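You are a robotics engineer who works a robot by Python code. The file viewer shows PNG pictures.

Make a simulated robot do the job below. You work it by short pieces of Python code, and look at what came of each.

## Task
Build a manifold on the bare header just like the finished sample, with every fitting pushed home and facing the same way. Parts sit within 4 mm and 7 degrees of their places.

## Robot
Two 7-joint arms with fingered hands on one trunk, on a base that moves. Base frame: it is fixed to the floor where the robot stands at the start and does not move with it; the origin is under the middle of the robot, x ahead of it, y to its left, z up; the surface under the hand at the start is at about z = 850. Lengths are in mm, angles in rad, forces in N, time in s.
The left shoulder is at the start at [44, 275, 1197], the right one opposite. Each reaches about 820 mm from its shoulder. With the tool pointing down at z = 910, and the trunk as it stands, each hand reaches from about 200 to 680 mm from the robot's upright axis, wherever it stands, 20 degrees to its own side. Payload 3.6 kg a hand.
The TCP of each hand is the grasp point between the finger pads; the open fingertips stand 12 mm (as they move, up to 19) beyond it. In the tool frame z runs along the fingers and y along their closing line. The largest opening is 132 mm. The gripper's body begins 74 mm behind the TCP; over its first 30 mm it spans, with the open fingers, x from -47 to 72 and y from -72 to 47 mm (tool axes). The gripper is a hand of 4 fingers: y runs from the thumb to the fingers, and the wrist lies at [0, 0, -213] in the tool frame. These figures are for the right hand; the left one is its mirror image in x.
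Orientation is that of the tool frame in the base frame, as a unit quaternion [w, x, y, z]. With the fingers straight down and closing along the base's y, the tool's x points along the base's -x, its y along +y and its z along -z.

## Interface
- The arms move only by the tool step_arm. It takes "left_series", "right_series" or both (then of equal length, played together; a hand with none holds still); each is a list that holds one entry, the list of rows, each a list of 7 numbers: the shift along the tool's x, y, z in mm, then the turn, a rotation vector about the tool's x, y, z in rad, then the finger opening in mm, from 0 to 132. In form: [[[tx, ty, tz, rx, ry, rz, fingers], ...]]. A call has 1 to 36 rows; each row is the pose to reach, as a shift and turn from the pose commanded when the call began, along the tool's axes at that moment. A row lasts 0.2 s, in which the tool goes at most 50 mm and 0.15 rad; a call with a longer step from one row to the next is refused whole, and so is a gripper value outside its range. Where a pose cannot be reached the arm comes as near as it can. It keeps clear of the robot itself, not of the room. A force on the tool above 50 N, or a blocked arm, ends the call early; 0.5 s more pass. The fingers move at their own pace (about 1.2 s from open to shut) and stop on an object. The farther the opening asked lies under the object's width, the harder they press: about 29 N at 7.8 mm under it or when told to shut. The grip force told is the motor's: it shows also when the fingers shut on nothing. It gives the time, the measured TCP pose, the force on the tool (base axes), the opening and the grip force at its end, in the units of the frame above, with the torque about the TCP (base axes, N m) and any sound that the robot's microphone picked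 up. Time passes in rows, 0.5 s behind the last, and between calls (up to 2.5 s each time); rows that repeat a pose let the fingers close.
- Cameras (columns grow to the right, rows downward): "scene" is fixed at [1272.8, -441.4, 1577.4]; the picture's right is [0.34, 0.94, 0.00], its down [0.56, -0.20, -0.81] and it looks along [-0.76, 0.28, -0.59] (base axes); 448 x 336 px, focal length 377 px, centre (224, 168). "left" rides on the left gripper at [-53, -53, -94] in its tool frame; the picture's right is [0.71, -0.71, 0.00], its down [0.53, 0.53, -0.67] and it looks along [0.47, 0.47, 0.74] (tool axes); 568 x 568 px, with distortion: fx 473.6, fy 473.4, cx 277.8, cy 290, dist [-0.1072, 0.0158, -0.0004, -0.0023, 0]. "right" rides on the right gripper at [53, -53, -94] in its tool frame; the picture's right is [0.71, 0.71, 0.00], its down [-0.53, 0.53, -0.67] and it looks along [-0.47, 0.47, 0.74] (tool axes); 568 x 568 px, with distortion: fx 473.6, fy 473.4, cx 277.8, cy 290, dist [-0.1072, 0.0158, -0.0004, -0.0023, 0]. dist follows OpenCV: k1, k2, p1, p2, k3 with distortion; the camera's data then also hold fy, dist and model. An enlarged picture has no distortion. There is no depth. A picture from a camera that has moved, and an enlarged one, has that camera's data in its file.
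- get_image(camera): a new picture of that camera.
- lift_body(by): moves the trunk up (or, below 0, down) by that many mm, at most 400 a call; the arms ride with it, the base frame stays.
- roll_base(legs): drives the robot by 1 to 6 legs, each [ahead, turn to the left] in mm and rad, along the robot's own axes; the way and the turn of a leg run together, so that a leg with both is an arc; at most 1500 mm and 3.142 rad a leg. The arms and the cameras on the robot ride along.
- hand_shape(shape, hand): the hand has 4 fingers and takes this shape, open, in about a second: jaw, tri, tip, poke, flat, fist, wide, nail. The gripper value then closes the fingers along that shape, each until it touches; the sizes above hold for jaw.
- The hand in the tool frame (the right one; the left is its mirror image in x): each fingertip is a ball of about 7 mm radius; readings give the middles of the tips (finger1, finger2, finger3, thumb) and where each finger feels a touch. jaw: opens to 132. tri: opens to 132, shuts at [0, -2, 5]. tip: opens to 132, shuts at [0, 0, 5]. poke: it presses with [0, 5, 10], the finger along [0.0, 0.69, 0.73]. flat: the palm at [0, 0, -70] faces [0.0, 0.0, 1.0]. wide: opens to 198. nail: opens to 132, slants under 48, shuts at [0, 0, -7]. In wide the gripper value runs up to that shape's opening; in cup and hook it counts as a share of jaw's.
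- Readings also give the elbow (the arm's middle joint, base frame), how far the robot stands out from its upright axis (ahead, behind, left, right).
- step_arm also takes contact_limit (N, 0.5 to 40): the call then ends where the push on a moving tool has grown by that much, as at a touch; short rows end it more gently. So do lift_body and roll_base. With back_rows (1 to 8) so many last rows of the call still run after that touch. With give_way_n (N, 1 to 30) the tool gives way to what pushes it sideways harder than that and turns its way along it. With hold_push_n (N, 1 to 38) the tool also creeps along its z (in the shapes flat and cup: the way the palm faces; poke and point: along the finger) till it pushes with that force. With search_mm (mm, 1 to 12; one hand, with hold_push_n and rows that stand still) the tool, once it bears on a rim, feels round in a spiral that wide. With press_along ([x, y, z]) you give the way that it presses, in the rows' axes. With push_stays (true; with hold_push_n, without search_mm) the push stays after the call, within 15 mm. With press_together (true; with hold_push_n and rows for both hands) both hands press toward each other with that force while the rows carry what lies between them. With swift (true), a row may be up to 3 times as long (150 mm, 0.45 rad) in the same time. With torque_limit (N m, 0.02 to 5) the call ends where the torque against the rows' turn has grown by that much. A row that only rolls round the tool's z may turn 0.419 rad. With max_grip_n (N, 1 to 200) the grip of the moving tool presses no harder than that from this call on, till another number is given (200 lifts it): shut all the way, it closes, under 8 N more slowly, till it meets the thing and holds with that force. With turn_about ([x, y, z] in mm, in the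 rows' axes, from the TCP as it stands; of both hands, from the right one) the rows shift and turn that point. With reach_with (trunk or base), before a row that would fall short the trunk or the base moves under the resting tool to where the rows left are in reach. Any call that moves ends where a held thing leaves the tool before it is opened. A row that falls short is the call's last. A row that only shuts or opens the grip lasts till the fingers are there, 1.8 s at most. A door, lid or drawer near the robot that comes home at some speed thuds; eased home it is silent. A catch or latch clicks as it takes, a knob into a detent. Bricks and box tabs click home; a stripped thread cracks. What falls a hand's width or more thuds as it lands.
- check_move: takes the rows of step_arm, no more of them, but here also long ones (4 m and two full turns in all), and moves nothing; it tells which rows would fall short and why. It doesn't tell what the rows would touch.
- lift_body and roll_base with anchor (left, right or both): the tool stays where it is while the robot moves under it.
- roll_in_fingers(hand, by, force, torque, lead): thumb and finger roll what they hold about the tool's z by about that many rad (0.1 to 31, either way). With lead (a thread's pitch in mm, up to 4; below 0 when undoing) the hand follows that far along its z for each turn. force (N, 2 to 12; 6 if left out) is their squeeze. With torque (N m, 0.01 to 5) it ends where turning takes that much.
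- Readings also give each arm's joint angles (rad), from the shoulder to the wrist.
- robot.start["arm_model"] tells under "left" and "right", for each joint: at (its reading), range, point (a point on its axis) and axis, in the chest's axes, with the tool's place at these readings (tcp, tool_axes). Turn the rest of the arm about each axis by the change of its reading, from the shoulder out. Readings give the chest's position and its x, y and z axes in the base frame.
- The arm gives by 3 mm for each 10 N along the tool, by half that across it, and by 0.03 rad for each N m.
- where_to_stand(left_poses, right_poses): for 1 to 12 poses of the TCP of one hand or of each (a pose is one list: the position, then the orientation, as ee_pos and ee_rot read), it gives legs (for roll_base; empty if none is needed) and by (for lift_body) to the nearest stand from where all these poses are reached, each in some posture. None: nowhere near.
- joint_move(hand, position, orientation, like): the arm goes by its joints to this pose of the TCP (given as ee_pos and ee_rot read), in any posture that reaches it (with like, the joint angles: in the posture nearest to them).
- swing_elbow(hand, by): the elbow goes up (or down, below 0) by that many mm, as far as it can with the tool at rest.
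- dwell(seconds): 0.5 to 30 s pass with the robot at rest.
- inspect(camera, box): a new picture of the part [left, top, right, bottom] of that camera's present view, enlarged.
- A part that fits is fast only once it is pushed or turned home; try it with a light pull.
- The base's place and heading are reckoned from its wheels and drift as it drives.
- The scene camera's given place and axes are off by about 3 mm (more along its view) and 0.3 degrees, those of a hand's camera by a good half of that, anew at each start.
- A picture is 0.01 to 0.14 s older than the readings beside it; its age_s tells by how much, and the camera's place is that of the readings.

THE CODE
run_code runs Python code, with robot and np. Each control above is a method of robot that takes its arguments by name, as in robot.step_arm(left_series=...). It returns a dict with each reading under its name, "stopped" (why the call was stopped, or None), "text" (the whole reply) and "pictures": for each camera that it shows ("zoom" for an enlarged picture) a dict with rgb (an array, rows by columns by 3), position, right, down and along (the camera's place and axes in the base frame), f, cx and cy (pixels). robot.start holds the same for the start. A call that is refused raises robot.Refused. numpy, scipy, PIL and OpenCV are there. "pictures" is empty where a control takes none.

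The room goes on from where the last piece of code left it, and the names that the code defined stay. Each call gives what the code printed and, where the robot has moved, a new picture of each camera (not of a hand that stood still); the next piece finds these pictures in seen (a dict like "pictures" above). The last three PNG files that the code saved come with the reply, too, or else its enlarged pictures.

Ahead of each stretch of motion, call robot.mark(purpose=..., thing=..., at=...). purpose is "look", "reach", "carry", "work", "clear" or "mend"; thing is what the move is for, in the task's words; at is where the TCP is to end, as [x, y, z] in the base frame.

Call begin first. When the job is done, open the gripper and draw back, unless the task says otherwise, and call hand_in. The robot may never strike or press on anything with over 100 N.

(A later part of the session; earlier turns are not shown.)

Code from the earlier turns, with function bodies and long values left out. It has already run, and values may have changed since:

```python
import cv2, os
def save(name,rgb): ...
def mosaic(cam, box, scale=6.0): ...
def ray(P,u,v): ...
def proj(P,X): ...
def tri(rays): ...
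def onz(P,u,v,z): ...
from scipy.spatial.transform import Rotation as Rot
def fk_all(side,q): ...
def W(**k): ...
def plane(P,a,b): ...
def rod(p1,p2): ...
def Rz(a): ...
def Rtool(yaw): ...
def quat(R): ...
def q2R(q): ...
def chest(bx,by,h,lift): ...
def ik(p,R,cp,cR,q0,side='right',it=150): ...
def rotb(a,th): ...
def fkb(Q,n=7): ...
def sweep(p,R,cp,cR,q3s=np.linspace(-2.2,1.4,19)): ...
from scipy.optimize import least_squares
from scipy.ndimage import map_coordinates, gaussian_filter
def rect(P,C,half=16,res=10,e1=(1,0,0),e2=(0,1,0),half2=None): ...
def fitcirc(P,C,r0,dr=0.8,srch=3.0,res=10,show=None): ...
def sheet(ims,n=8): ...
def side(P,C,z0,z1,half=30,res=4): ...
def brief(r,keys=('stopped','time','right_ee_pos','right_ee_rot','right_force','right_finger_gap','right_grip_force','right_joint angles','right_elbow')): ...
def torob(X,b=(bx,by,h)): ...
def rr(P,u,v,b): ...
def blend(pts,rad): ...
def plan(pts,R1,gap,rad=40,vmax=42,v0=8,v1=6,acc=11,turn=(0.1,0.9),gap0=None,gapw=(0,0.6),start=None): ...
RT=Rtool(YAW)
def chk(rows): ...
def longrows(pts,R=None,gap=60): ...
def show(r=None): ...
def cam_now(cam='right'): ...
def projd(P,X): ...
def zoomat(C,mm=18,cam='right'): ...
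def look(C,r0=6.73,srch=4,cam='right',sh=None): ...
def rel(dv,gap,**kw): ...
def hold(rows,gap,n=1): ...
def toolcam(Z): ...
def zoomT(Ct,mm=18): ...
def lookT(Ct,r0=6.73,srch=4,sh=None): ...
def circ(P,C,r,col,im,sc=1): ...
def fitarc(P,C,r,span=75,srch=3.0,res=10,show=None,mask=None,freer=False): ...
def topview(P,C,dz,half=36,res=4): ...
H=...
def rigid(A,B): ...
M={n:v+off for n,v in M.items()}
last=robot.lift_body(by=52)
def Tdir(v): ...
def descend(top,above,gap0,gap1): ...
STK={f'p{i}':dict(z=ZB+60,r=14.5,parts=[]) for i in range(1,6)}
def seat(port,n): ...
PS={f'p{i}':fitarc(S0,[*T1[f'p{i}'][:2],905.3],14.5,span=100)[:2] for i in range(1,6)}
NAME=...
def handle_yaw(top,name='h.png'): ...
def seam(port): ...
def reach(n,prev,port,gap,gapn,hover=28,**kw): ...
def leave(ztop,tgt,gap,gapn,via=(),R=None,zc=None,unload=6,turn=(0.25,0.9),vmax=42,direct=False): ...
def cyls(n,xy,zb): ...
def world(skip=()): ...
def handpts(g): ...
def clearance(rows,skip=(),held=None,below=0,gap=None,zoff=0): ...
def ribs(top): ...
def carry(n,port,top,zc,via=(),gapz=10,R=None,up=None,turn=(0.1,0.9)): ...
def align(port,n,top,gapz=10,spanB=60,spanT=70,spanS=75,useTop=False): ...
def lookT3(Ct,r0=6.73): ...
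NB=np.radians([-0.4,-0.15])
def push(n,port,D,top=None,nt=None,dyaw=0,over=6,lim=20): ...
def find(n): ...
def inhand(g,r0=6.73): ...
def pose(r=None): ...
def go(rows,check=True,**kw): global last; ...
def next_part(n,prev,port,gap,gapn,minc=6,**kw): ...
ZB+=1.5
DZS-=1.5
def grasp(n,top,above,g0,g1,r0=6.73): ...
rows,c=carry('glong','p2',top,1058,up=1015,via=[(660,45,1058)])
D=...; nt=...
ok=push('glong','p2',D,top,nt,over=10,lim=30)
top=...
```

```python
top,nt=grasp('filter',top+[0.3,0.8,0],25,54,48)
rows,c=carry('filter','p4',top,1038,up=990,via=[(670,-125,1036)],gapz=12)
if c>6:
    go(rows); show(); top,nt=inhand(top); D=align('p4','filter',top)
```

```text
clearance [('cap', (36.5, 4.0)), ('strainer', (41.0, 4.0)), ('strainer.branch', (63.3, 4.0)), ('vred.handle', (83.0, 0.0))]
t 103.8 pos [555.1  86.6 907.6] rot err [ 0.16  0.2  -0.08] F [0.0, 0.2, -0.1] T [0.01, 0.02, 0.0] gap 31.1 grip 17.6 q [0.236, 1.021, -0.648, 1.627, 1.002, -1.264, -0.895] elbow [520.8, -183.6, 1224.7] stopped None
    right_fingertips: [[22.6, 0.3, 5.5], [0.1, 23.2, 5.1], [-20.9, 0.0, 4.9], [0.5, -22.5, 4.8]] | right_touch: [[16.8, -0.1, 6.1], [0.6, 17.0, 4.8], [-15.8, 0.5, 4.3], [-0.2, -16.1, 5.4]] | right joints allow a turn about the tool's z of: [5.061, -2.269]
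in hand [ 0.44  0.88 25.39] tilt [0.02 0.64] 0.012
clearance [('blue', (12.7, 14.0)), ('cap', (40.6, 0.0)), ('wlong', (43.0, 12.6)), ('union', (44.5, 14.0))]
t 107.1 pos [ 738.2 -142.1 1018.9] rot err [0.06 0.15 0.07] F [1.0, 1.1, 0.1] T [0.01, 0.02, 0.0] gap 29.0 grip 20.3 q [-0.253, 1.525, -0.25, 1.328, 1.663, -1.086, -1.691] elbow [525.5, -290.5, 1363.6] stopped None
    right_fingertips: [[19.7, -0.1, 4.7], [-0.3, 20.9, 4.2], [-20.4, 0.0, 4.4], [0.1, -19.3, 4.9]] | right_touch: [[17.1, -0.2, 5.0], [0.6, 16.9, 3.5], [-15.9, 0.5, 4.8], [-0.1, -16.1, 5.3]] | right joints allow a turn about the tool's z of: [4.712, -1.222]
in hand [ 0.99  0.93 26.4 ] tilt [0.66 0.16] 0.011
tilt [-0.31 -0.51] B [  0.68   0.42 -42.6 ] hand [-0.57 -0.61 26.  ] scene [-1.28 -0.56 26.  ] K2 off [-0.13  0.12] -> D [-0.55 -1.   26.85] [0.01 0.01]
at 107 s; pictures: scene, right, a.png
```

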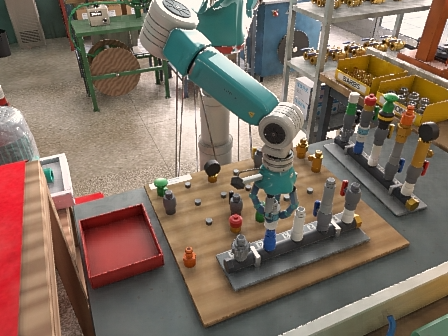

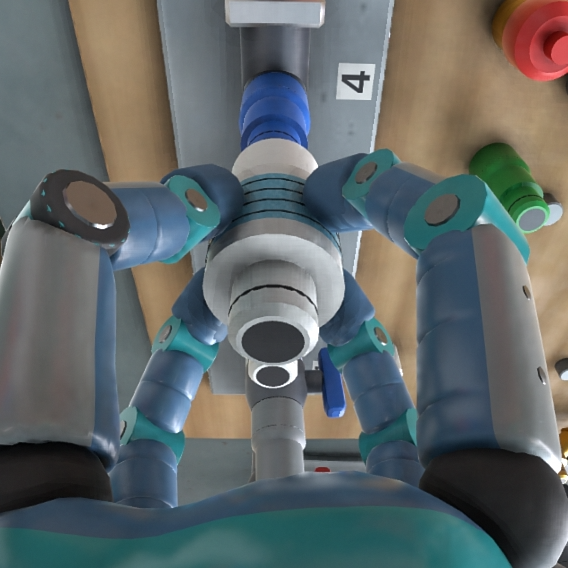

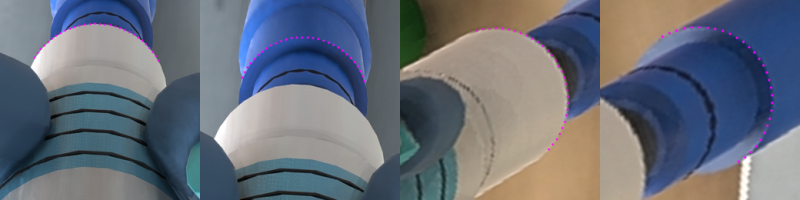

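```python
ok=push('filter','p4',D,top,nt,over=10,lim=30); save('a.png',seam('p4'))
def static_clear(n,yaw,above,g):
    W_=[c for c in world() if c[0]!=n]; hp=handpts(g); X=np.r_[M[n],ZB+H[n]-above]+hp[:,:3]@Rtool(np.radians(yaw)).T; o={}
    for c in W_:
        d=(np.hypot(np.maximum(np.linalg.norm(X[:,:2]-c[1],axis=1)-c[2],0),np.maximum(np.maximum(X[:,2]-c[4],c[3]-X[:,2]),0))-hp[:,3]).min(); o[c[0]]=min(o.get(c[0],99),round(float(d),1))
    return sorted(o.items(),key=lambda kv:kv[1])[:3]
for yaw in (48.6,43.6,38.6):
    for ab in (25,22): print(yaw,ab,static_clear('vblack',yaw,ab,48))
```

```text
t 109.2 pos [ 738.6 -140.1  991.8] rot err [ 0.17 -0.93  0.17] F [-1.8, -1.6, 16.2] T [-0.09, 0.08, 0.0] gap 29.7 grip 29.2 q [-0.188, 1.447, -0.298, 1.272, 1.592, -1.066, -1.702] elbow [526.7, -285.8, 1336.1] stopped None
    right_fingertips: [[20.2, 0.2, 4.0], [-0.3, 20.9, 4.2], [-18.4, -0.3, 3.6], [0.2, -18.2, 4.3]] | right_touch: [[16.4, 0.6, 3.8], [0.4, 17.0, 3.9], [-14.9, -0.3, 3.8], [-0.1, -15.6, 3.6]] | right joints allow a turn about the tool's z of: [4.712, -1.222] | heard: snap
48.6 25 [('vent', -2.4), ('green', -0.0), ('vblack.handle', 9.1)]
48.6 22 [('vent', -0.1), ('green', 1.6), ('vblack.handle', 9.1)]
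43.6 25 [('vent', -0.3), ('green', 2.3), ('vblack.handle', 6.7)]
43.6 22 [('vent', 1.7), ('green', 3.6), ('vblack.handle', 6.7)]
38.6 25 [('vent', 2.2), ('vblack.handle', 3.9), ('green', 5.5)]
38.6 22 [('vent', 3.8), ('vblack.handle', 3.9), ('green', 6.6)]
at 109 s; pictures: scene, right, a.png
```

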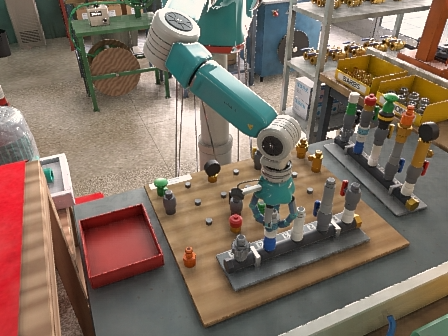

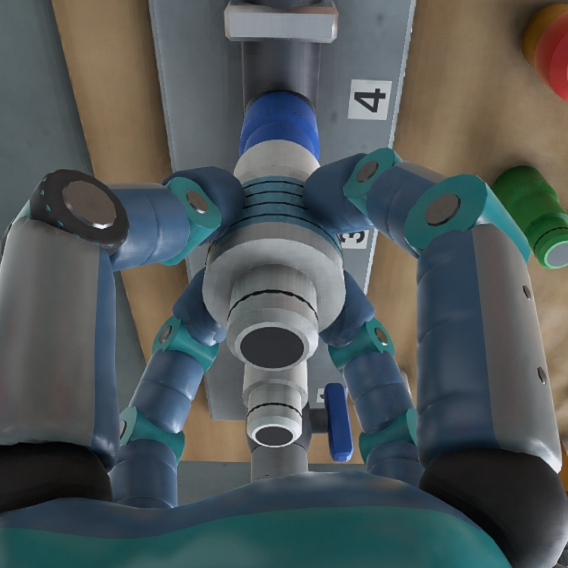

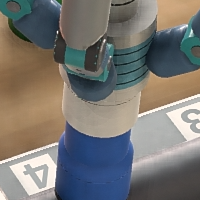

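```python
RB9=Rtool(np.radians(39.6))
next_part('vblack','filter','p4',52,48,R=RB9); top,e=find('vblack')
p,R=pose()
for n in ('green',):
    g=RT@R.T@(np.r_[M[n],ZB+H[n]]-p); print(n,g,lookT(g,srch=5))
save('a.png',zoomat([580,-150,935],60,cam='scene')['rgb'])
```

```text
clearance [('vblack', (22.5, 11.0)), ('wlong', (30.2, 0.0)), ('vblack.handle', (31.5, 11.0)), ('union', (35.1, 0.0))]
t 111.8 pos [ 567.2 -156.7  957.7] rot err [-0.05  0.1  -8.98] F [-0.3, -0.3, 0.8] T [0.03, 0.03, 0.0] gap 47.4 grip 0.1 q [-0.707, 1.621, -0.232, 1.95, 1.274, -0.698, -0.89] elbow [506.1, -327.4, 1399.4] stopped None
    right_fingertips: [[29.5, -0.7, 5.1], [0.0, 29.7, 5.2], [-31.0, -0.1, 5.8], [0.0, -30.0, 4.9]] | right joints allow a turn about the tool's z of: [6.283, -2.094]
vblack expected [  1.66   2.54 -25.7 ] seen [  1.46   1.22 -25.13] tilt [ 0.03 -0.01] 0.013
green [ 30.38  63.72 -38.67] (array([ 25.09,  61.32, -38.2 ]), 0.29751839710822825)
at 112 s; pictures: scene, right, a.png
```

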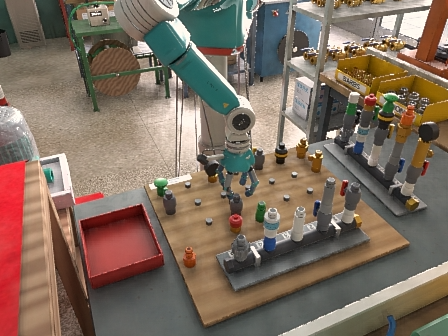

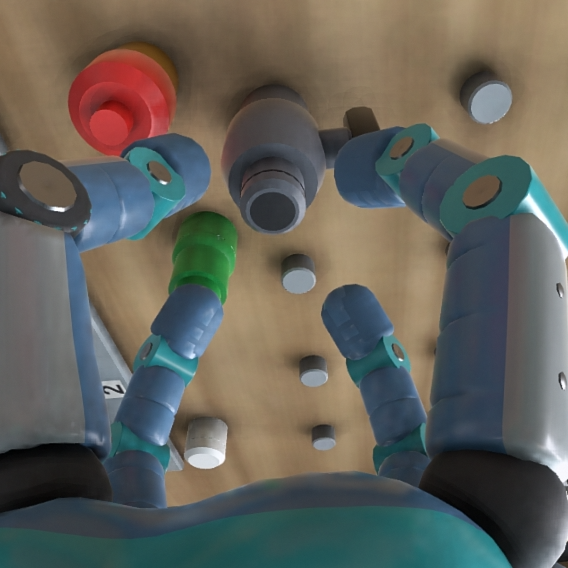

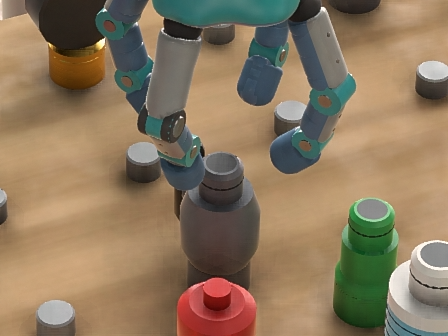

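```python
def handle_yaw(top):
    a0=183.3-np.degrees(Rot.from_matrix(pose()[1]@RT.T).as_rotvec()[2])
    C=top+[33*np.cos(np.radians(a0)),33*np.sin(np.radians(a0)),-14]
    Z=zoomT(C,mm=14); im=rect(Z,C,10,10,(0,-1,0),(-1,0,0)).copy(); im=(255*(im/255.)**0.6).astype(np.uint8)
    for a in (-7,0,7):
        t=np.radians(a0+a); X=top+[33*np.cos(t),33*np.sin(t),-14]-C
        cv2.circle(im,(int((10-X[1])*10),int((10-X[0])*10)),3,(255,0,255) if a==0 else (255,255,0),-1)
    return im[:200,:200]
rows=descend(top,21.5,48,47); c=clearance(rows[:-1],skip=('vblack',))
go(rows,contact_limit=8); show(); top,nt=inhand([0.3,1.1,22])
save('a.png',np.hstack([cv2.resize(zoomat([580,-150,905],60,cam='scene')['rgb'],(400,300)),cv2.resize(handle_yaw(top),(300,300))]))
```

```text
clearance [('vent', (5.3, 4.0)), ('green', (8.8, 4.0)), ('gauge', (94.6, 4.0))]
t 115.6 pos [ 567.4 -156.4  911.1] rot err [-0.05  0.1  -8.98] F [-0.8, 0.1, 0.7] T [0.0, 0.0, 0.03] gap 32.2 grip 29.4 q [-0.543, 1.442, -0.36, 1.836, 1.171, -0.764, -0.939] elbow [495.1, -335.8, 1342.4] stopped None
    right_fingertips: [[20.4, -0.4, 4.0], [-0.2, 23.0, 3.5], [-20.9, -0.1, 3.5], [-0.2, -19.6, 3.6]] | right_touch: [[18.1, -0.2, 5.3], [-0.4, 19.8, 5.5], [-18.3, 1.6, 4.6], [0.0, -16.6, 3.7]] | right joints allow a turn about the tool's z of: [6.283, -2.269]
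in hand [-2.13  0.67 23.75] tilt [-0.66 -0.26] 0.039
at 116 s; pictures: scene, right, a.png
```

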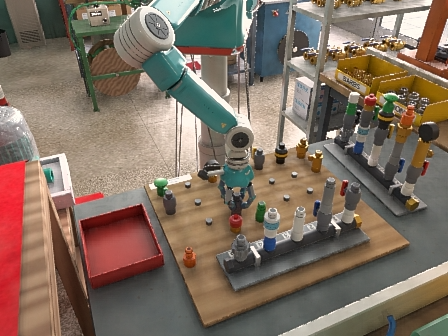

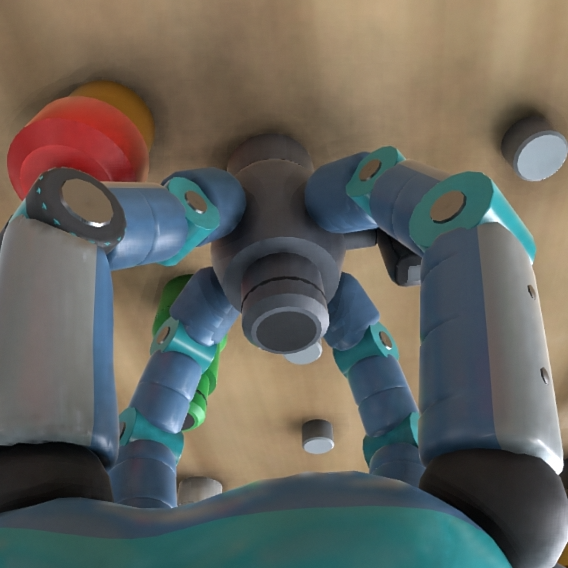

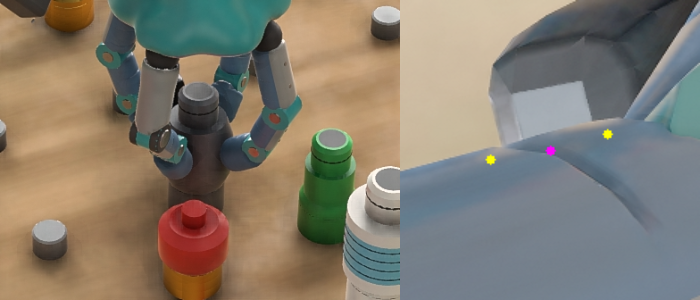

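```python
def bottomT(n,top,span=55):
    below=H[n]-top[2]; Z=zoomT([top[0],top[1],-below],mm=22); return fitarc(Z,[0.8,1.2,-below],14.5,span=span,srch=3.5)
B=bottomT('vblack',top); print(B)
rows,c=carry('vblack','p5',np.r_[B[:2]-[.5,.2],top[2]],1042,up=995,via=[(680,-215,1040)],gapz=12,R=RB9)
if c>4:
    go(rows); show(); top,nt=inhand(top); B=bottomT('vblack',top); print(B, np.degrees((top-B)[:2]/71-NB))
```

```text
[  2.22   0.97 -47.25]
clearance [('vent', (9.1, 0.0)), ('union', (12.5, 12.0)), ('green', (13.9, 0.0)), ('filter', (33.8, 12.0))]
t 118.5 pos [ 742.7 -215.6 1025.8] rot err [-0.21 -0.09 -8.83] F [-0.3, 0.3, -1.1] T [0.02, -0.02, 0.0] gap 32.2 grip 28.9 q [-0.332, 1.74, -0.546, 1.276, 2.11, -0.841, -1.822] elbow [526.6, -287.4, 1423.3] stopped None
    right_fingertips: [[20.4, -0.4, 4.0], [-0.2, 23.0, 3.5], [-20.9, -0.1, 3.5], [-0.2, -19.6, 3.6]] | right_touch: [[17.8, 0.2, 5.2], [0.4, 20.4, 4.8], [-18.5, 0.6, 4.3], [-0.1, -16.7, 4.2]] | right joints allow a turn about the tool's z of: [4.887, -1.222]
in hand [-2.89  1.1  23.02] tilt [-1.53 -0.16] 0.05
[  1.22  -2.2  -47.98] [-2.91  2.81]
at 119 s; pictures: scene, right, 509_zoom.png, 511_zoom.png, 513_zoom.png
```

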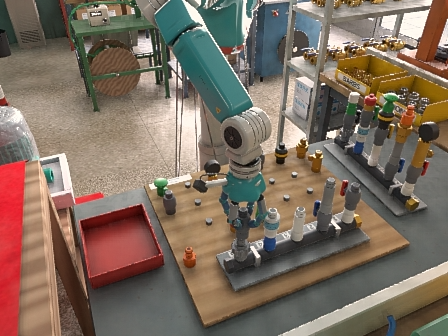

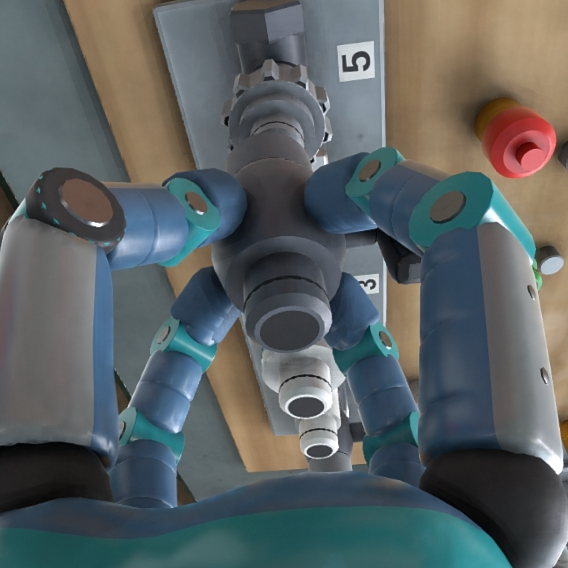

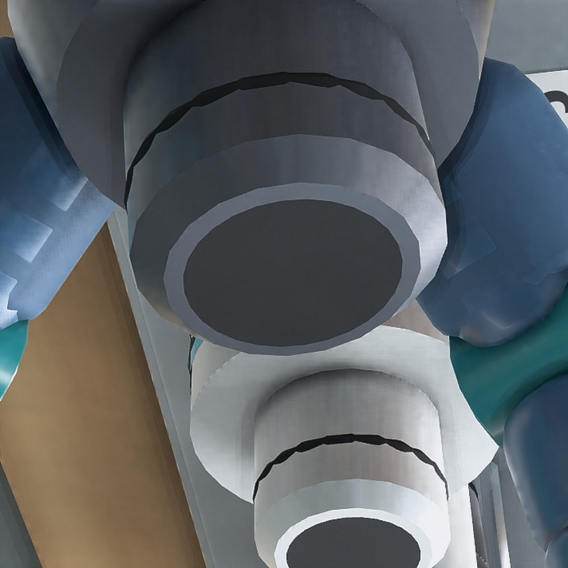

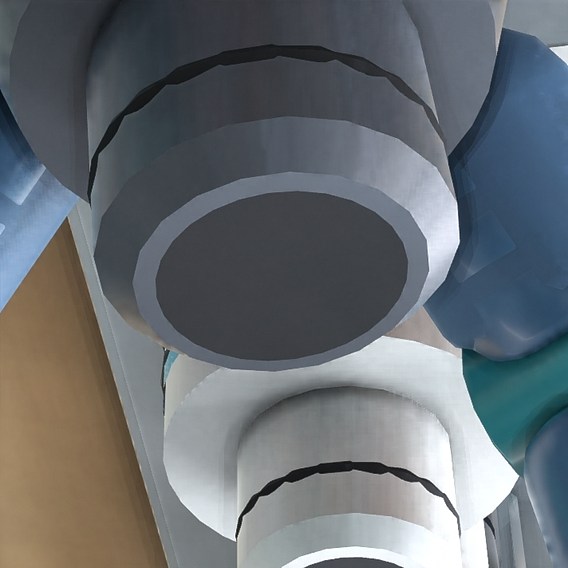

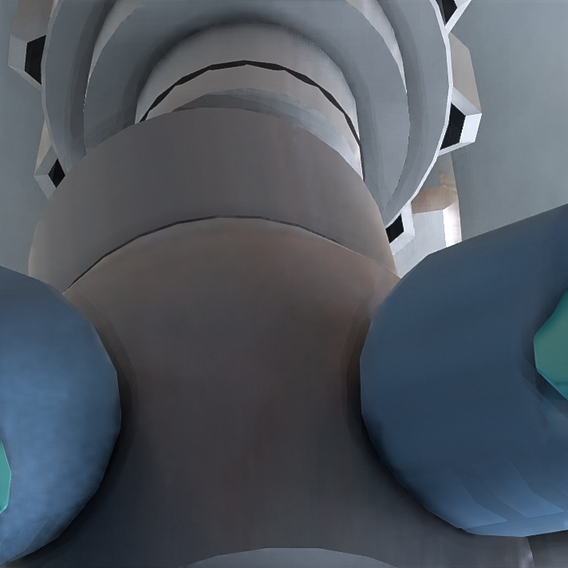

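```python
def basis(nt):
    n=np.r_[nt,1.]; n/=np.linalg.norm(n); e1=np.array([1.,0,0])-n*n[0]; e1/=np.linalg.norm(e1); return e1,np.cross(n,e1),n
def lookT3(Ct,r0=6.73,nt=(0,0)):
    Z=zoomT(Ct,mm=r0+8); res=20; half=int(r0+3); x0=np.r_[Ct,nt]
    th=np.linspace(0,2*np.pi,120,endpoint=False); c,s=np.cos(th),np.sin(th); o=Z['position']
    for w in (0.7,0.5,0.4,0.3):
        e1,e2,n=basis(x0[3:]); im=rect(Z,x0[:3],half,res,e1,e2); g=gaussian_filter(np.sqrt(im.astype(float)+5),(1.5,1.5,0)); gy,gx=np.gradient(g,axis=(0,1))
        rr=r0+np.arange(-w,w+.01,.02); x=(half+rr[None]*c[:,None])*res; y=(half+rr[None]*s[:,None])*res
        v=np.sqrt(sum((map_coordinates(gx[...,k],[y,x],order=1)*c[:,None]+map_coordinates(gy[...,k],[y,x],order=1)*s[:,None])**2 for k in range(3)))
        re=rr[v.argmax(1)]; d=x0[:3]+(re*c)[:,None]*e1+(re*s)[:,None]*e2-o
        def f(p):
            n=np.array([p[3],p[4],1.]); t=((p[:3]-o)@n)/(d@n); return np.linalg.norm(o+d*t[:,None]-p[:3],axis=1)-r0
        r=least_squares(f,x0,loss='soft_l1',f_scale=0.05); x0=r.x
    return x0[:3],x0[3:],np.median(np.abs(r.fun))
top,nt,e=lookT3(top); Bp=top-71*basis(nt)[2]; print(top,np.degrees(nt),e,Bp)
def align(port,n,top,nt,gapz=10,spanB=55,spanT=70,spanS=75,Bp=None,srchB=1.2,srchK=4):
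    e1,e2,nn=basis(nt); Bp=top-H[n]*nn if Bp is None else Bp
    s=STK[port]; sh=[]; Rw=pose()[1]@RT.T; below=-Bp[2]
    Z=zoomT([Bp[0],Bp[1],-below-gapz/2-6],mm=26)
    B=fitarc(Z,Bp,14.5,span=spanB,show=sh,srch=srchB)
    print('rim - predicted',(B-Bp)[:2],end=' ')
    K=fitarc(Z,[B[0],B[1],-below-gapz-16],s['r'],span=spanT,show=sh,srch=srchK)
    Dh=Rw@(B-K); dh=Rw@(Z['position']-K); dh/=np.linalg.norm(dh)
    zs2=s['z']+DZS-16; Zs=zoomat([*PS[port],zs2+16],30,cam='scene')
    B2=fitarc(Zs,[PS[port][0]+Dh[0],PS[port][1]+Dh[1],zs2+16+gapz],14.5,span=spanS,show=sh,srch=3)
    K2=fitarc(Zs,[*PS[port],zs2],s['r'],span=90,show=sh,srch=1.5)
    Ds=B2-K2; ds=Zs['position']-K2; ds/=np.linalg.norm(ds)
    D,e=tri([(Dh,dh),(Ds,ds)])
    print('B',B,'hand',Dh,'scene',Ds,'K2 off',K2[:2]-PS[port],'-> D',D,np.round(e,2))
    save('a.png',sheet([cv2.resize(x,(230,230),interpolation=cv2.INTER_AREA) for x in sh],4))
    return Rw.T@D
D=align('p5','vblack',top,nt,gapz=11)
```

```text
[-2.9   1.16 22.95] [-1.67 -0.27] 0.06326561124051366 [ -0.83   1.49 -48.01]
rim - predicted [ 0.82 -1.53] B [ -0.    -0.03 -48.01] hand [-0.15  2.13 27.  ] scene [ 4.06  0.53 27.  ] K2 off [-0.87  0.42] -> D [ 0.07  3.05 22.67] [0.86 0.86]
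at 119 s; pictures: a.png
```

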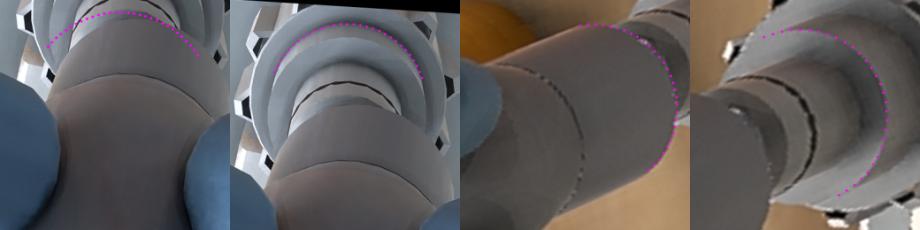

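```python
def edgefit(pics,model,x0,wins=(1.2,0.8,0.5,0.35),dark=(),draw=None,prior=None):
    # model(x)-> list of (pic index, centre, e1, e2, r, angles)
    G=[gaussian_filter(np.sqrt(P['rgb'].astype(float)+5),(1.0,1.0,0)) for P in pics]; x=np.array(x0,float)
    def pts(x,dr=0):
        return [(i,proj(pics[i],C+(r+dr)*(np.cos(a)[:,None]*e1+np.sin(a)[:,None]*e2))) for i,C,e1,e2,r,a in model(x)]
    for w in wins:
        obs=[]
        for j,((i,u),(_,u1)) in enumerate(zip(pts(x),pts(x,1.0))):
            tg=np.gradient(u,axis=0); nn=np.stack([tg[:,1],-tg[:,0]],1); nn/=np.linalg.norm(nn,axis=1)[:,None]
            sc=np.linalg.norm(u1-u,axis=1).mean(); t=np.linspace(-w*sc,w*sc,41); q=u[:,None]+t[None,:,None]*nn[:,None]
            I=np.stack([map_coordinates(G[i][...,k],[q[...,1],q[...,0]],order=1,mode='nearest') for k in range(3)],-1)
            v=-(I.sum(-1)) if j in dark else np.linalg.norm(np.gradient(I,axis=1),axis=-1)
            obs.append((q[np.arange(len(u)),v.argmax(1)],nn,sc))
        def f(x):
            r=np.concatenate([((u-o)*nn).sum(1)/sc for (i,u),(o,nn,sc) in zip(pts(x),obs)])
            return r if prior is None else np.r_[r,prior(x)]
        r=least_squares(f,x,loss='soft_l1',f_scale=0.05,x_scale='jac'); x=r.x
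    if draw is not None:
        ims=[P['rgb'].copy() for P in pics]
        for i,u in pts(x):
            for a in u: cv2.circle(ims[i],(int(a[0]*16),int(a[1]*16)),20,(255,0,255),-1,cv2.LINE_AA,4)
        draw.extend(ims)
    return x,float(np.median(np.abs(r.fun)))
def arc(a,b,n=30,c=273.6): return np.radians(c+np.linspace(a,b,n))
def partmodel(n,r0=6.73,seamz=17,sp=55):
    def m(x):
        T_=x[:3]; e1,e2,nn=basis(x[3:5]/H[n]); B=T_-H[n]*nn
        return [(0,T_,e1,e2,r0,arc(0,354,60)),(1,B,e1,e2,14.5,arc(-sp,sp)),(1,B+seamz*nn,e1,e2,14.5,arc(-40,40,20))]
    return m
Za=zoomT(top,mm=13); Zb=zoomT([1,1,-52],mm=26); dr=[]
x,e=edgefit([Za,Zb],partmodel('vblack'),[-2.9,1.1,23,-6,-0.5],dark=(2,),draw=dr,wins=(1.2,1.0,0.8,0.5,0.35)); print(x,e,np.degrees(x[3:]/71))
save('a.png',np.hstack(dr))
```

```text
[-2.85  2.7  21.21 -6.02  1.21] 0.017264963577022622 [-4.86  0.98]
at 119 s; pictures: a.png
```

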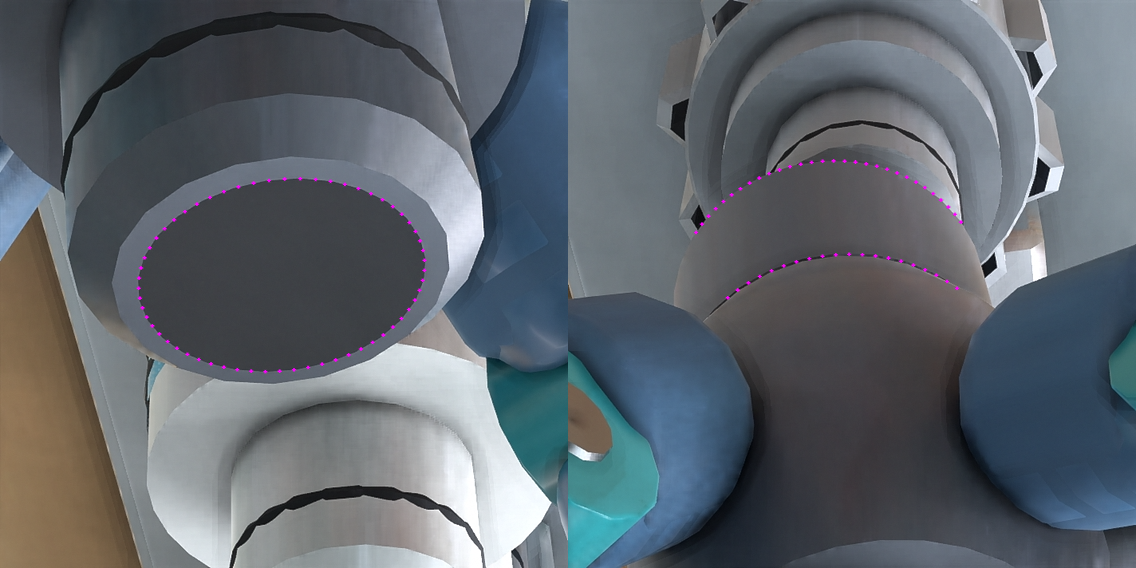

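```python
EX,EY,EZ=np.eye(3)
def inhand2(n,top,nt=(0,0),r0=6.73,draw=None,B0=None):
    Za=zoomT(top,mm=r0+6); Zb=zoomT([1,1,top[2]-H[n]-3],mm=26)
    t0=np.array(nt)*H[n] if B0 is None else top[:2]-np.array(B0)[:2]
    x,e=edgefit([Za,Zb],partmodel(n,r0),np.r_[top,t0],dark=(2,),draw=draw,wins=(1.2,1.0,0.8,0.5,0.35))
    print('in hand',x[:3],'lean',np.degrees(x[3:]/H[n]-NB),round(e,3)); return x[:3],x[3:]/H[n]
def align2(port,n,top,nt,K0=None,gapz=11,spanS=(-70,70),spanT=65):
    s=STK[port]; Rw=pose()[1]@RT.T; e1,e2,nn=basis(nt); B=top-H[n]*nn
    Z=zoomT([B[0],B[1],B[2]-gapz/2-8],mm=26); zs2=s['z']+DZS-16; Zs=zoomat([*PS[port],zs2+16],30,cam='scene')
    if K0 is None: K0=fitarc(Z,[B[0],B[1],B[2]-gapz-16],s['r'],span=spanT,srch=4)
    K2=fitarc(Zs,[*PS[port],zs2],s['r'],span=90,srch=1.5)
    # slide along the hand camera's ray to where the scene picture shows the rim best
    a0=np.degrees(np.arctan2(*(Zs['position'][:2]-PS[port])[::-1])); aS=arc(*spanS,40,c=a0)
    g=gaussian_filter(np.sqrt(Zs['rgb'].astype(float)+5),(1,1,0)); gm=np.sqrt(sum(a**2 for a in np.gradient(g,axis=(0,1))).sum(-1))
    d=(K0-Z['position'])/abs(K0[2]-Z['position'][2]); best=(-1,)
    for t in np.arange(-5,5.01,0.1):
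        u=proj(Zs,K2+Rw@(B-K0-t*d)+14.5*(np.cos(aS)[:,None]*(Rw@e1)+np.sin(aS)[:,None]*(Rw@e2))); sc=np.sqrt(map_coordinates(gm,[u[:,1],u[:,0]],order=1)).mean()
        if sc>best[0]: best=(sc,t)
    K0=K0+best[1]*d; W1,W2=Rw.T@EX,Rw.T@EY
    def m(x):
        K=x[:3]; K2_=np.r_[x[3:5],zs2]
        return [(0,K,W1,W2,s['r'],arc(-spanT,spanT,40,c=273.6-np.degrees(np.arctan2(Rw[0,1]*-1,Rw[0,0])) if False else 273.6+np.degrees(np.arctan2(Rw[1,0],Rw[0,0])))),(1,K2_,EX,EY,s['r'],arc(-85,85,40,c=a0)),(1,K2_+Rw@(B-K),Rw@e1,Rw@e2,14.5,aS)]
    dr=[]; x,e=edgefit([Z,Zs],m,np.r_[K0,K2[:2]],wins=(0.8,0.6,0.4),draw=dr)
    D=Rw@(B-x[:3]); print('D',D,'K2 off',x[3:]-PS[port],round(e,3))
    for a in proj(Z,B+14.5*(np.cos(arc(-55,55))[:,None]*e1+np.sin(arc(-55,55))[:,None]*e2)): cv2.circle(dr[0],(int(a[0]),int(a[1])),2,(0,255,0),-1)
    uv=proj(Zs,[*PS[port],zs2+12]).astype(int); l=int(np.clip(uv[0]-85,0,278)); t=int(np.clip(uv[1]-85,0,166))
    save('a.png',np.hstack([cv2.resize(dr[0][:380],(508,340),interpolation=cv2.INTER_AREA),cv2.resize(dr[1][t:t+170,l:l+170],(340,340),interpolation=cv2.INTER_CUBIC)]))
    return Rw.T@D
top,nt=x[:3],x[3:]/71
zk=-49.5-25; ap=onz(Zb,294,41,zk); K0=ap+[0,14.5,0]; K0=fitarc(Zb,K0,14.5,span=65,srch=1.5); print(K0)
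D=align2('p5','vblack',top,nt,K0=K0)
```

```text
[  0.4    0.09 -74.5 ]
D [ 2.95  1.13 24.57] K2 off [-0.96  0.41] 0.077
at 119 s; pictures: a.png
```

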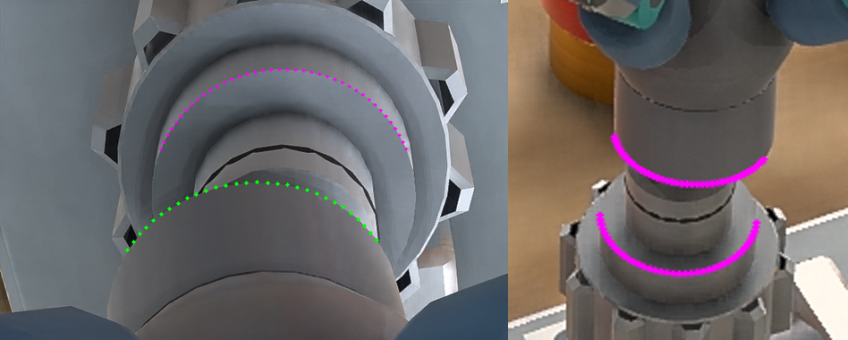

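```python
def handle_yaw(top,nt=None):
    e1,e2,nn=basis(NB if nt is None else nt); a0=183.3-np.degrees(Rot.from_matrix(pose()[1]@RT.T).as_rotvec()[2])
    pt=lambda a:top+33*(np.cos(np.radians(a))*e1+np.sin(np.radians(a))*e2)-14*nn
    C=pt(a0); u=(C-top+14*nn)/33; v=np.cross(nn,u)
    Z=zoomT(C,mm=14); im=rect(Z,C,10,10,v,u).copy(); im=(255*(im/255.)**0.6).astype(np.uint8)
    for a in (-7,0,7):
        X=pt(a0+a)-C; cv2.circle(im,(int((10+X@v)*10),int((10+X@u)*10)),3,(255,0,255) if a==0 else (255,255,0),-1)
    return im[:200,:200]
save('a.png',cv2.resize(handle_yaw(top,nt),(400,400)))
```

```text
at 119 s; pictures: a.png
```

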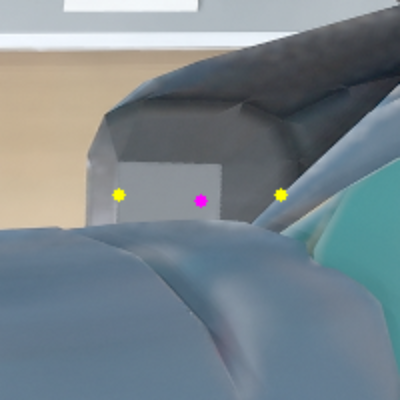

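```python
def push(n,port,D,top,nt,dyaw=0,over=10,lim=30):
    p,R=pose(); d=Tdir([-D[0],-D[1],0]); d[2]=0; dz=np.array([0,0,-1.]); B=top-H[n]*basis(nt)[2]
    ax=Tdir(basis(nt-NB)[2]); w=np.cross(ax,EZ)
    if np.linalg.norm(w)<0.008: w=w*0
    Rw_=Rot.from_rotvec(w+[0,0,dyaw]).as_matrix(); Bw=Tdir(B); d=d+Bw-Rw_@Bw
    robot.mark(purpose='work',thing=f'push the {NAME[n]} home on port {port[1]}',at=[float(x) for x in (p+d+dz*D[2]).round(0)])
    L=np.linalg.norm(d+dz*3)
    rows=plan([p+d+dz*3,p+d+dz*(D[2]+over)],Rw_@R,0,rad=2,vmax=5,v0=5,v1=5,turn=(0,L/(L+D[2]+over-3)))
    go(rows,contact_limit=lim); show()
    return 'snap' in last['text']
ok=push('vblack','p5',D,top,nt,dyaw=np.radians(1.5)); top2,nt2=inhand2('vblack',top,nt)
save('a.png',np.hstack([handle_yaw(top2,nt2),seam('p5')]))
```

```text
t 120.6 pos [ 744.2 -218.  1000.3] rot err [ 1.61  4.25 -7.59] F [-1.7, -1.0, 17.3] T [0.03, 0.14, 0.02] gap 32.7 grip 28.8 q [-0.215, 1.588, -0.548, 1.093, 2.07, -0.99, -1.948] elbow [530.2, -289.4, 1375.6] stopped None
    right_fingertips: [[20.4, -0.4, 4.0], [-0.2, 23.0, 3.5], [-20.9, -0.1, 3.5], [-0.2, -19.6, 3.6]] | right_touch: [[17.9, 0.3, 5.3], [0.2, 19.6, 4.6], [-17.7, 1.0, 4.4], [0.2, -16.1, 4.7]] | right joints allow a turn about the tool's z of: [5.061, -1.047] | heard: snap
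in hand [-2.57  2.85 21.97] lean [-3.9   1.44] 0.018
at 121 s; pictures: scene, right, a.png
```

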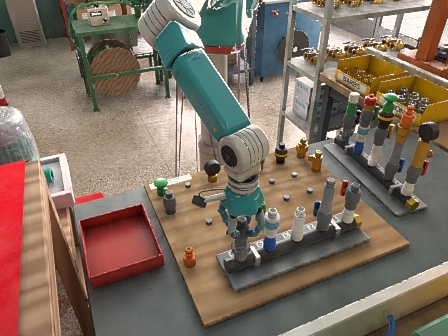

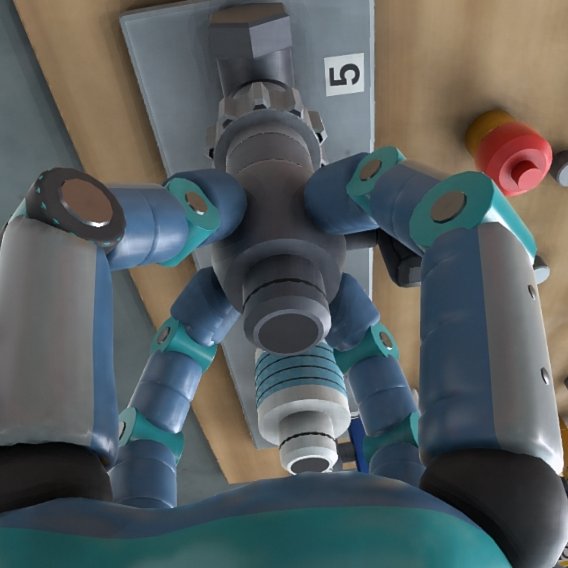

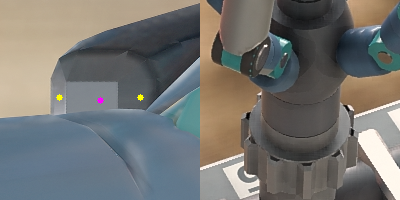

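```python
H['union']=62
STK['p5']['z']+=1
next_part('vyellow','vblack','p5',52,54,via=[(660,-165,1052)],turn=(0.15,0.7)); top,e=find('vyellow'); save('a.png',seam('p5'))
```

```text
clearance [('filter', (22.0, 0.0)), ('vyellow', (24.4, 17.0)), ('vyellow.handle', (32.8, 17.0)), ('blue', (42.6, 0.0))]
t 124.8 pos [388.   -4.6 960.2] rot err [-0.04  0.36 -0.08] F [0.1, 0.6, -0.3] T [0.0, -0.01, 0.03] gap 54.1 grip 0.0 q [-0.103, 1.11, -0.632, 2.363, 0.733, -1.457, -0.407] elbow [494.3, -267.8, 1230.4] stopped None
    right_fingertips: [[32.7, -0.8, 4.2], [0.3, 33.6, 4.9], [-32.2, -0.8, 5.3], [-0.1, -34.2, 5.7]] | right joints allow a turn about the tool's z of: [4.189, -2.967]
vyellow expected [  2.45   0.35 -28.2 ] seen [  1.57  -1.33 -28.56] tilt [-0.17  0.1 ] 0.001
at 125 s; pictures: scene, right, a.png
```

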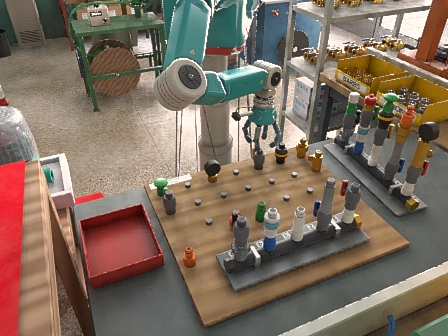

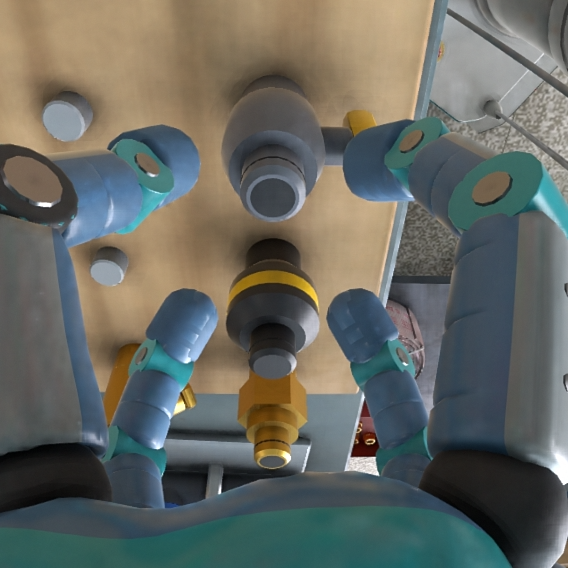

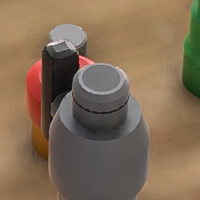

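```python
def grasp(n,top,above,g0,g1,r0=6.73,minc=2.5):
    rows=descend(top,above,g0,g1); c=clearance(rows[:-1],skip=(n,))
    if c<minc: raise RuntimeError('too close')
    go(rows); show()
    if last['stopped'] or last['right_finger_gap']<8: raise RuntimeError('grasp')
    X,nt=inhand([0.3,1.1,above+1],r0); return inhand2(n,X,nt,r0)
def rim(n,top,nt): B=top-H[n]*basis(nt)[2]; return np.r_[B[:2]-[.5,.2],top[2]]
top,nt=grasp('vyellow',top,26,54,48)
rows,c=carry('vyellow','p3',rim('vyellow',top,nt),1070,up=980,via=[(560,-50,1045)],gapz=12)
if c>6:
    go(rows); show(); top,nt=inhand2('vyellow',top,nt); D=align2('p3','vyellow',top,nt)
```

```text
clearance [('reg', (28.5, 4.0)), ('gauge', (70.4, 4.0))]
t 127.5 pos [391.8  -5.1 905.1] rot err [-0.04  0.36  0.07] F [-0.6, -0.2, -0.4] T [-0.01, 0.01, 0.04] gap 29.9 grip 27.6 q [-0.115, 1.031, -0.714, 2.194, 0.634, -1.342, -0.469] elbow [477.3, -269.2, 1209.3] stopped None
    right_fingertips: [[22.1, -0.2, 3.5], [-0.3, 22.7, 4.0], [-19.7, -0.6, 4.3], [0.0, -19.4, 5.6]] | right_touch: [[19.1, 0.1, 3.6], [0.4, 19.6, 4.9], [-16.1, -0.2, 3.9], [0.2, -15.1, 4.6]] | right joints allow a turn about the tool's z of: [3.84, -3.84]
in hand [-1.72  1.06 28.18] tilt [-0.36 -0.19] 0.001
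in hand [-1.58 -0.9  30.3 ] lean [-0.26 -1.43] 0.08
clearance [('wlong', (12.9, 15.0)), ('reg', (29.8, 0.0)), ('glong', (31.2, 11.8)), ('filter', (40.3, 15.0))]
t 131.1 pos [ 734.9  -67.7 1049.7] rot err [-0.1  -0.05  0.07] F [-0.9, 0.2, -0.6] T [0.03, 0.03, 0.01] gap 29.9 grip 28.8 q [-0.019, 1.501, -0.293, 1.395, 1.553, -1.253, -1.52] elbow [540.8, -265.2, 1355.2] stopped None
    right_fingertips: [[22.1, -0.2, 3.5], [-0.2, 23.1, 4.7], [-19.7, -0.6, 4.3], [0.0, -19.4, 5.6]] | right_touch: [[18.6, -0.1, 4.1], [-0.2, 19.9, 3.6], [-15.4, 0.2, 3.9], [0.1, -16.6, 5.8]] | right joints allow a turn about the tool's z of: [4.538, -1.396]
in hand [-1.16  1.   28.1 ] lean [ 0.16 -0.51] 0.02
D [-1.42 -1.29 28.49] K2 off [-0.23  0.15] 0.054
at 131 s; pictures: scene, right, a.png
```

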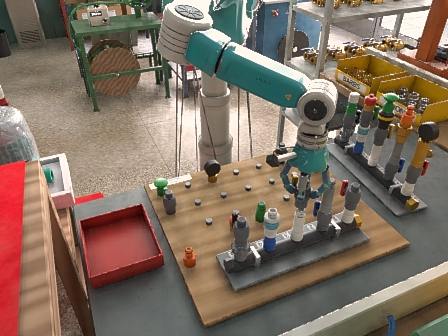

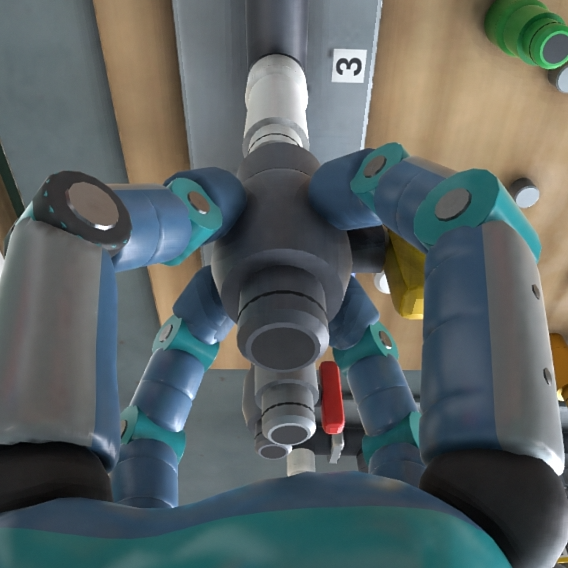

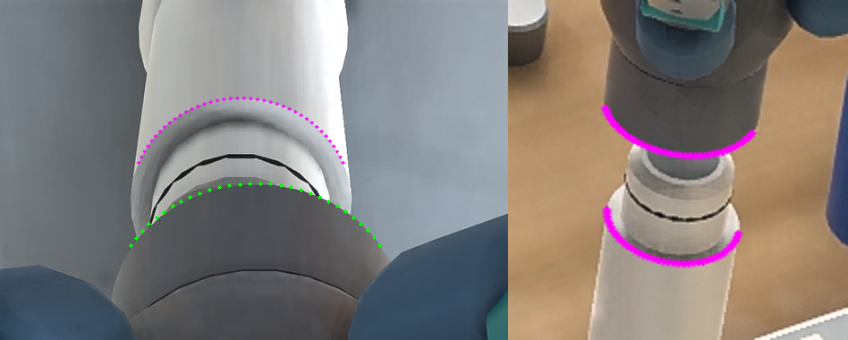

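```python
h0=handle_yaw(top,nt)
ok=push('vyellow','p3',D,top,nt); top2,nt2=inhand2('vyellow',top,nt)
save('a.png',np.hstack([h0,handle_yaw(top2,nt2),seam('p3')]))
if ok:
    next_part('vgreen','vyellow','p3',52,54,via=[(660,-115,1075)]); top,e=find('vgreen')
```

```text
t 133.1 pos [ 736.2  -64.4 1021.2] rot err [-0.29 -0.76 -0.08] F [0.3, -1.9, 18.4] T [-0.08, 0.05, -0.02] gap 30.5 grip 29.2 q [0.026, 1.424, -0.339, 1.335, 1.484, -1.23, -1.534] elbow [540.0, -255.3, 1332.1] stopped None
    right_fingertips: [[22.1, -0.2, 3.5], [-0.2, 23.1, 4.7], [-18.7, 0.3, 4.2], [0.0, -19.4, 5.6]] | right_touch: [[19.9, 0.4, 4.6], [-0.3, 20.1, 4.2], [-16.1, 0.6, 4.3], [0.5, -16.3, 5.0]] | right joints allow a turn about the tool's z of: [4.538, -1.396] | heard: snap
in hand [-0.49  1.16 29.13] lean [ 1.21 -0.17] 0.017
clearance [('vgreen', (24.5, 16.0)), ('glong', (27.4, 0.8)), ('filter', (28.1, 0.0)), ('vgreen.handle', (32.9, 16.0))]
t 136.8 pos [ 490.9 -321.5  959.5] rot err [ 0.06  0.15 -0.08] F [0.2, -0.3, 0.2] T [0.02, 0.0, -0.03] gap 53.7 grip 0.1 q [-0.724, 1.895, -0.981, 2.023, 2.346, 0.185, -2.159] elbow [517.3, -293.1, 1460.8] stopped None
    right_fingertips: [[32.6, -0.3, 5.4], [-1.2, 33.4, 4.9], [-33.3, -0.2, 4.7], [0.0, -32.8, 5.3]] | right joints allow a turn about the tool's z of: [5.236, -0.873]
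vgreen expected [  2.68   2.67 -27.5 ] seen [  3.73   1.37 -27.5 ] tilt [0.05 0.07] 0.001
at 137 s; pictures: scene, right, a.png
```

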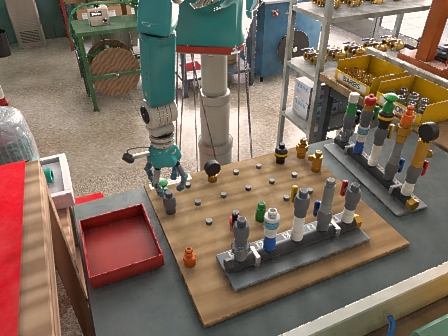

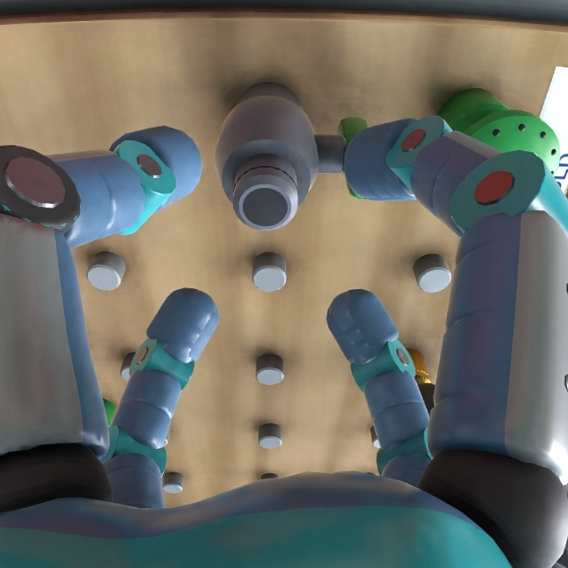

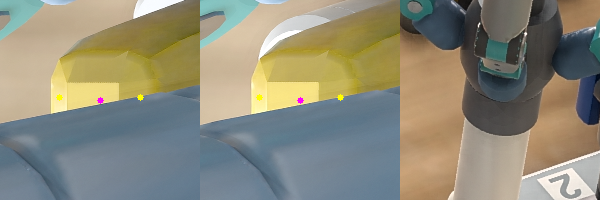

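```python
top,nt=grasp('vgreen',top-[1.4,0,0],26,54,48)
rows,c=carry('vgreen','p4',rim('vgreen',top,nt),1092,up=1000,via=[(650,-175,1088)],gapz=11)
if c>6:
    go(rows); show(); X,n0=inhand(top); top,nt=inhand2('vgreen',X,n0); D=align2('p4','vgreen',top,nt)
```

```text
clearance [('spr', (31.8, 4.0)), ('gauge', (95.5, 3.4))]
t 139.0 pos [ 491.7 -320.6  907. ] rot err [-0.09  0.21 -0.08] F [0.6, -0.2, -0.4] T [-0.02, -0.02, -0.03] gap 29.0 grip 20.1 q [-0.349, 1.71, -1.314, 1.871, 2.658, 0.169, -2.51] elbow [517.1, -313.5, 1411.4] stopped None
    right_fingertips: [[20.6, 0.2, 4.3], [-0.3, 21.6, 4.9], [-22.2, -0.8, 5.2], [-0.2, -20.7, 5.2]] | right_touch: [[18.4, 0.3, 4.9], [-0.2, 18.1, 4.7], [-17.3, 0.5, 5.2], [0.3, -17.1, 5.0]] | right joints allow a turn about the tool's z of: [5.585, -1.222]
in hand [ 0.47  1.49 25.4 ] tilt [-0.34  0.5 ] 0.002
in hand [ 0.46  1.68 25.23] lean [-0.36  0.2 ] 0.018
clearance [('filter', (11.7, 15.0)), ('spr', (33.5, 0.0)), ('vyellow', (39.8, 15.0)), ('vblack', (44.8, 15.0))]
t 142.9 pos [ 738.2 -140.4 1072.7] rot err [-0.09  0.21 -0.08] F [-0.3, 0.0, -0.9] T [-0.01, -0.01, 0.01] gap 29.0 grip 20.2 q [0.365, 1.861, -1.152, 1.436, 2.077, -0.885, -1.785] elbow [537.2, -255.0, 1456.6] stopped None
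    right_fingertips: [[20.6, 0.2, 4.3], [-0.3, 21.6, 4.9], [-20.8, 0.0, 4.9], [0.0, -19.7, 5.5]] | right_touch: [[16.7, 0.6, 4.8], [-0.1, 18.3, 5.3], [-18.2, -0.6, 4.5], [-0.2, -16.6, 5.1]] | right joints allow a turn about the tool's z of: [4.712, -1.222]
in hand [ 0.83  1.51 25.64] tilt [0.26 0.45] 0.001
in hand [ 0.83  1.7  25.47] lean [0.26 0.16] 0.016
D [ 0.34  4.36 21.68] K2 off [-2.59  1.23] 0.21
at 143 s; pictures: scene, right, a.png
```

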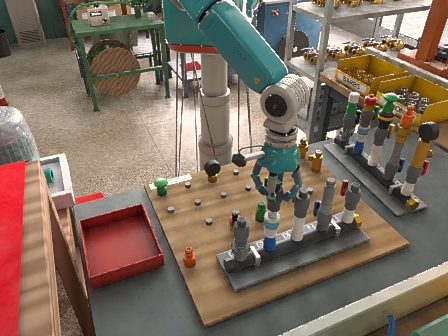

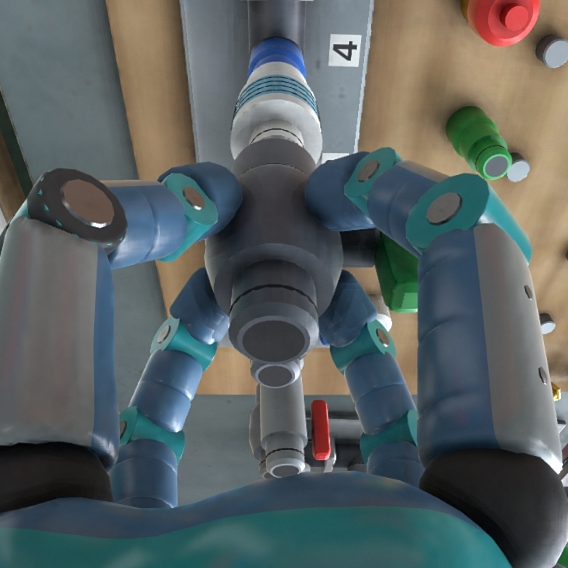

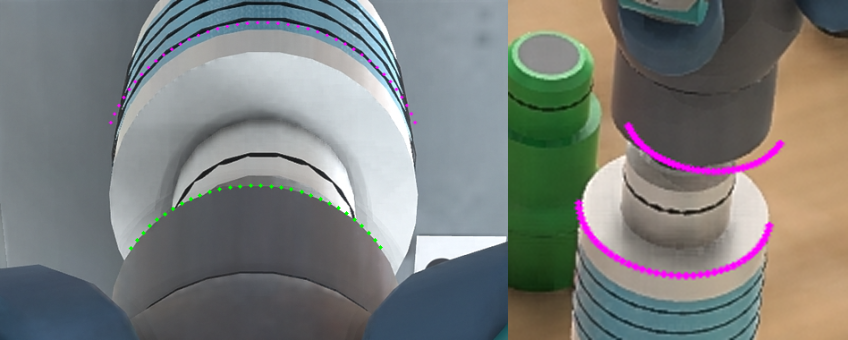

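```python
H['filter']=71.5; STK['p4']['z']+=2.5
B=top-71*basis(nt)[2]; Zb=zoomT([B[0],B[1],B[2]-13],mm=26)
K0,rf=fitarc(Zb,[B[0],B[1]+0.5,B[2]-24.5],17.5,span=75,srch=1.8,freer=True); print(B,K0,rf)
D=align2('p4','vgreen',top,nt,K0=K0)
```

```text
[  0.99   1.7  -45.53] [  0.43   0.78 -70.03] 17.022646062138108
D [ 0.73  0.49 24.37] K2 off [-0.27  0.23] 0.144
at 143 s; pictures: a.png
```

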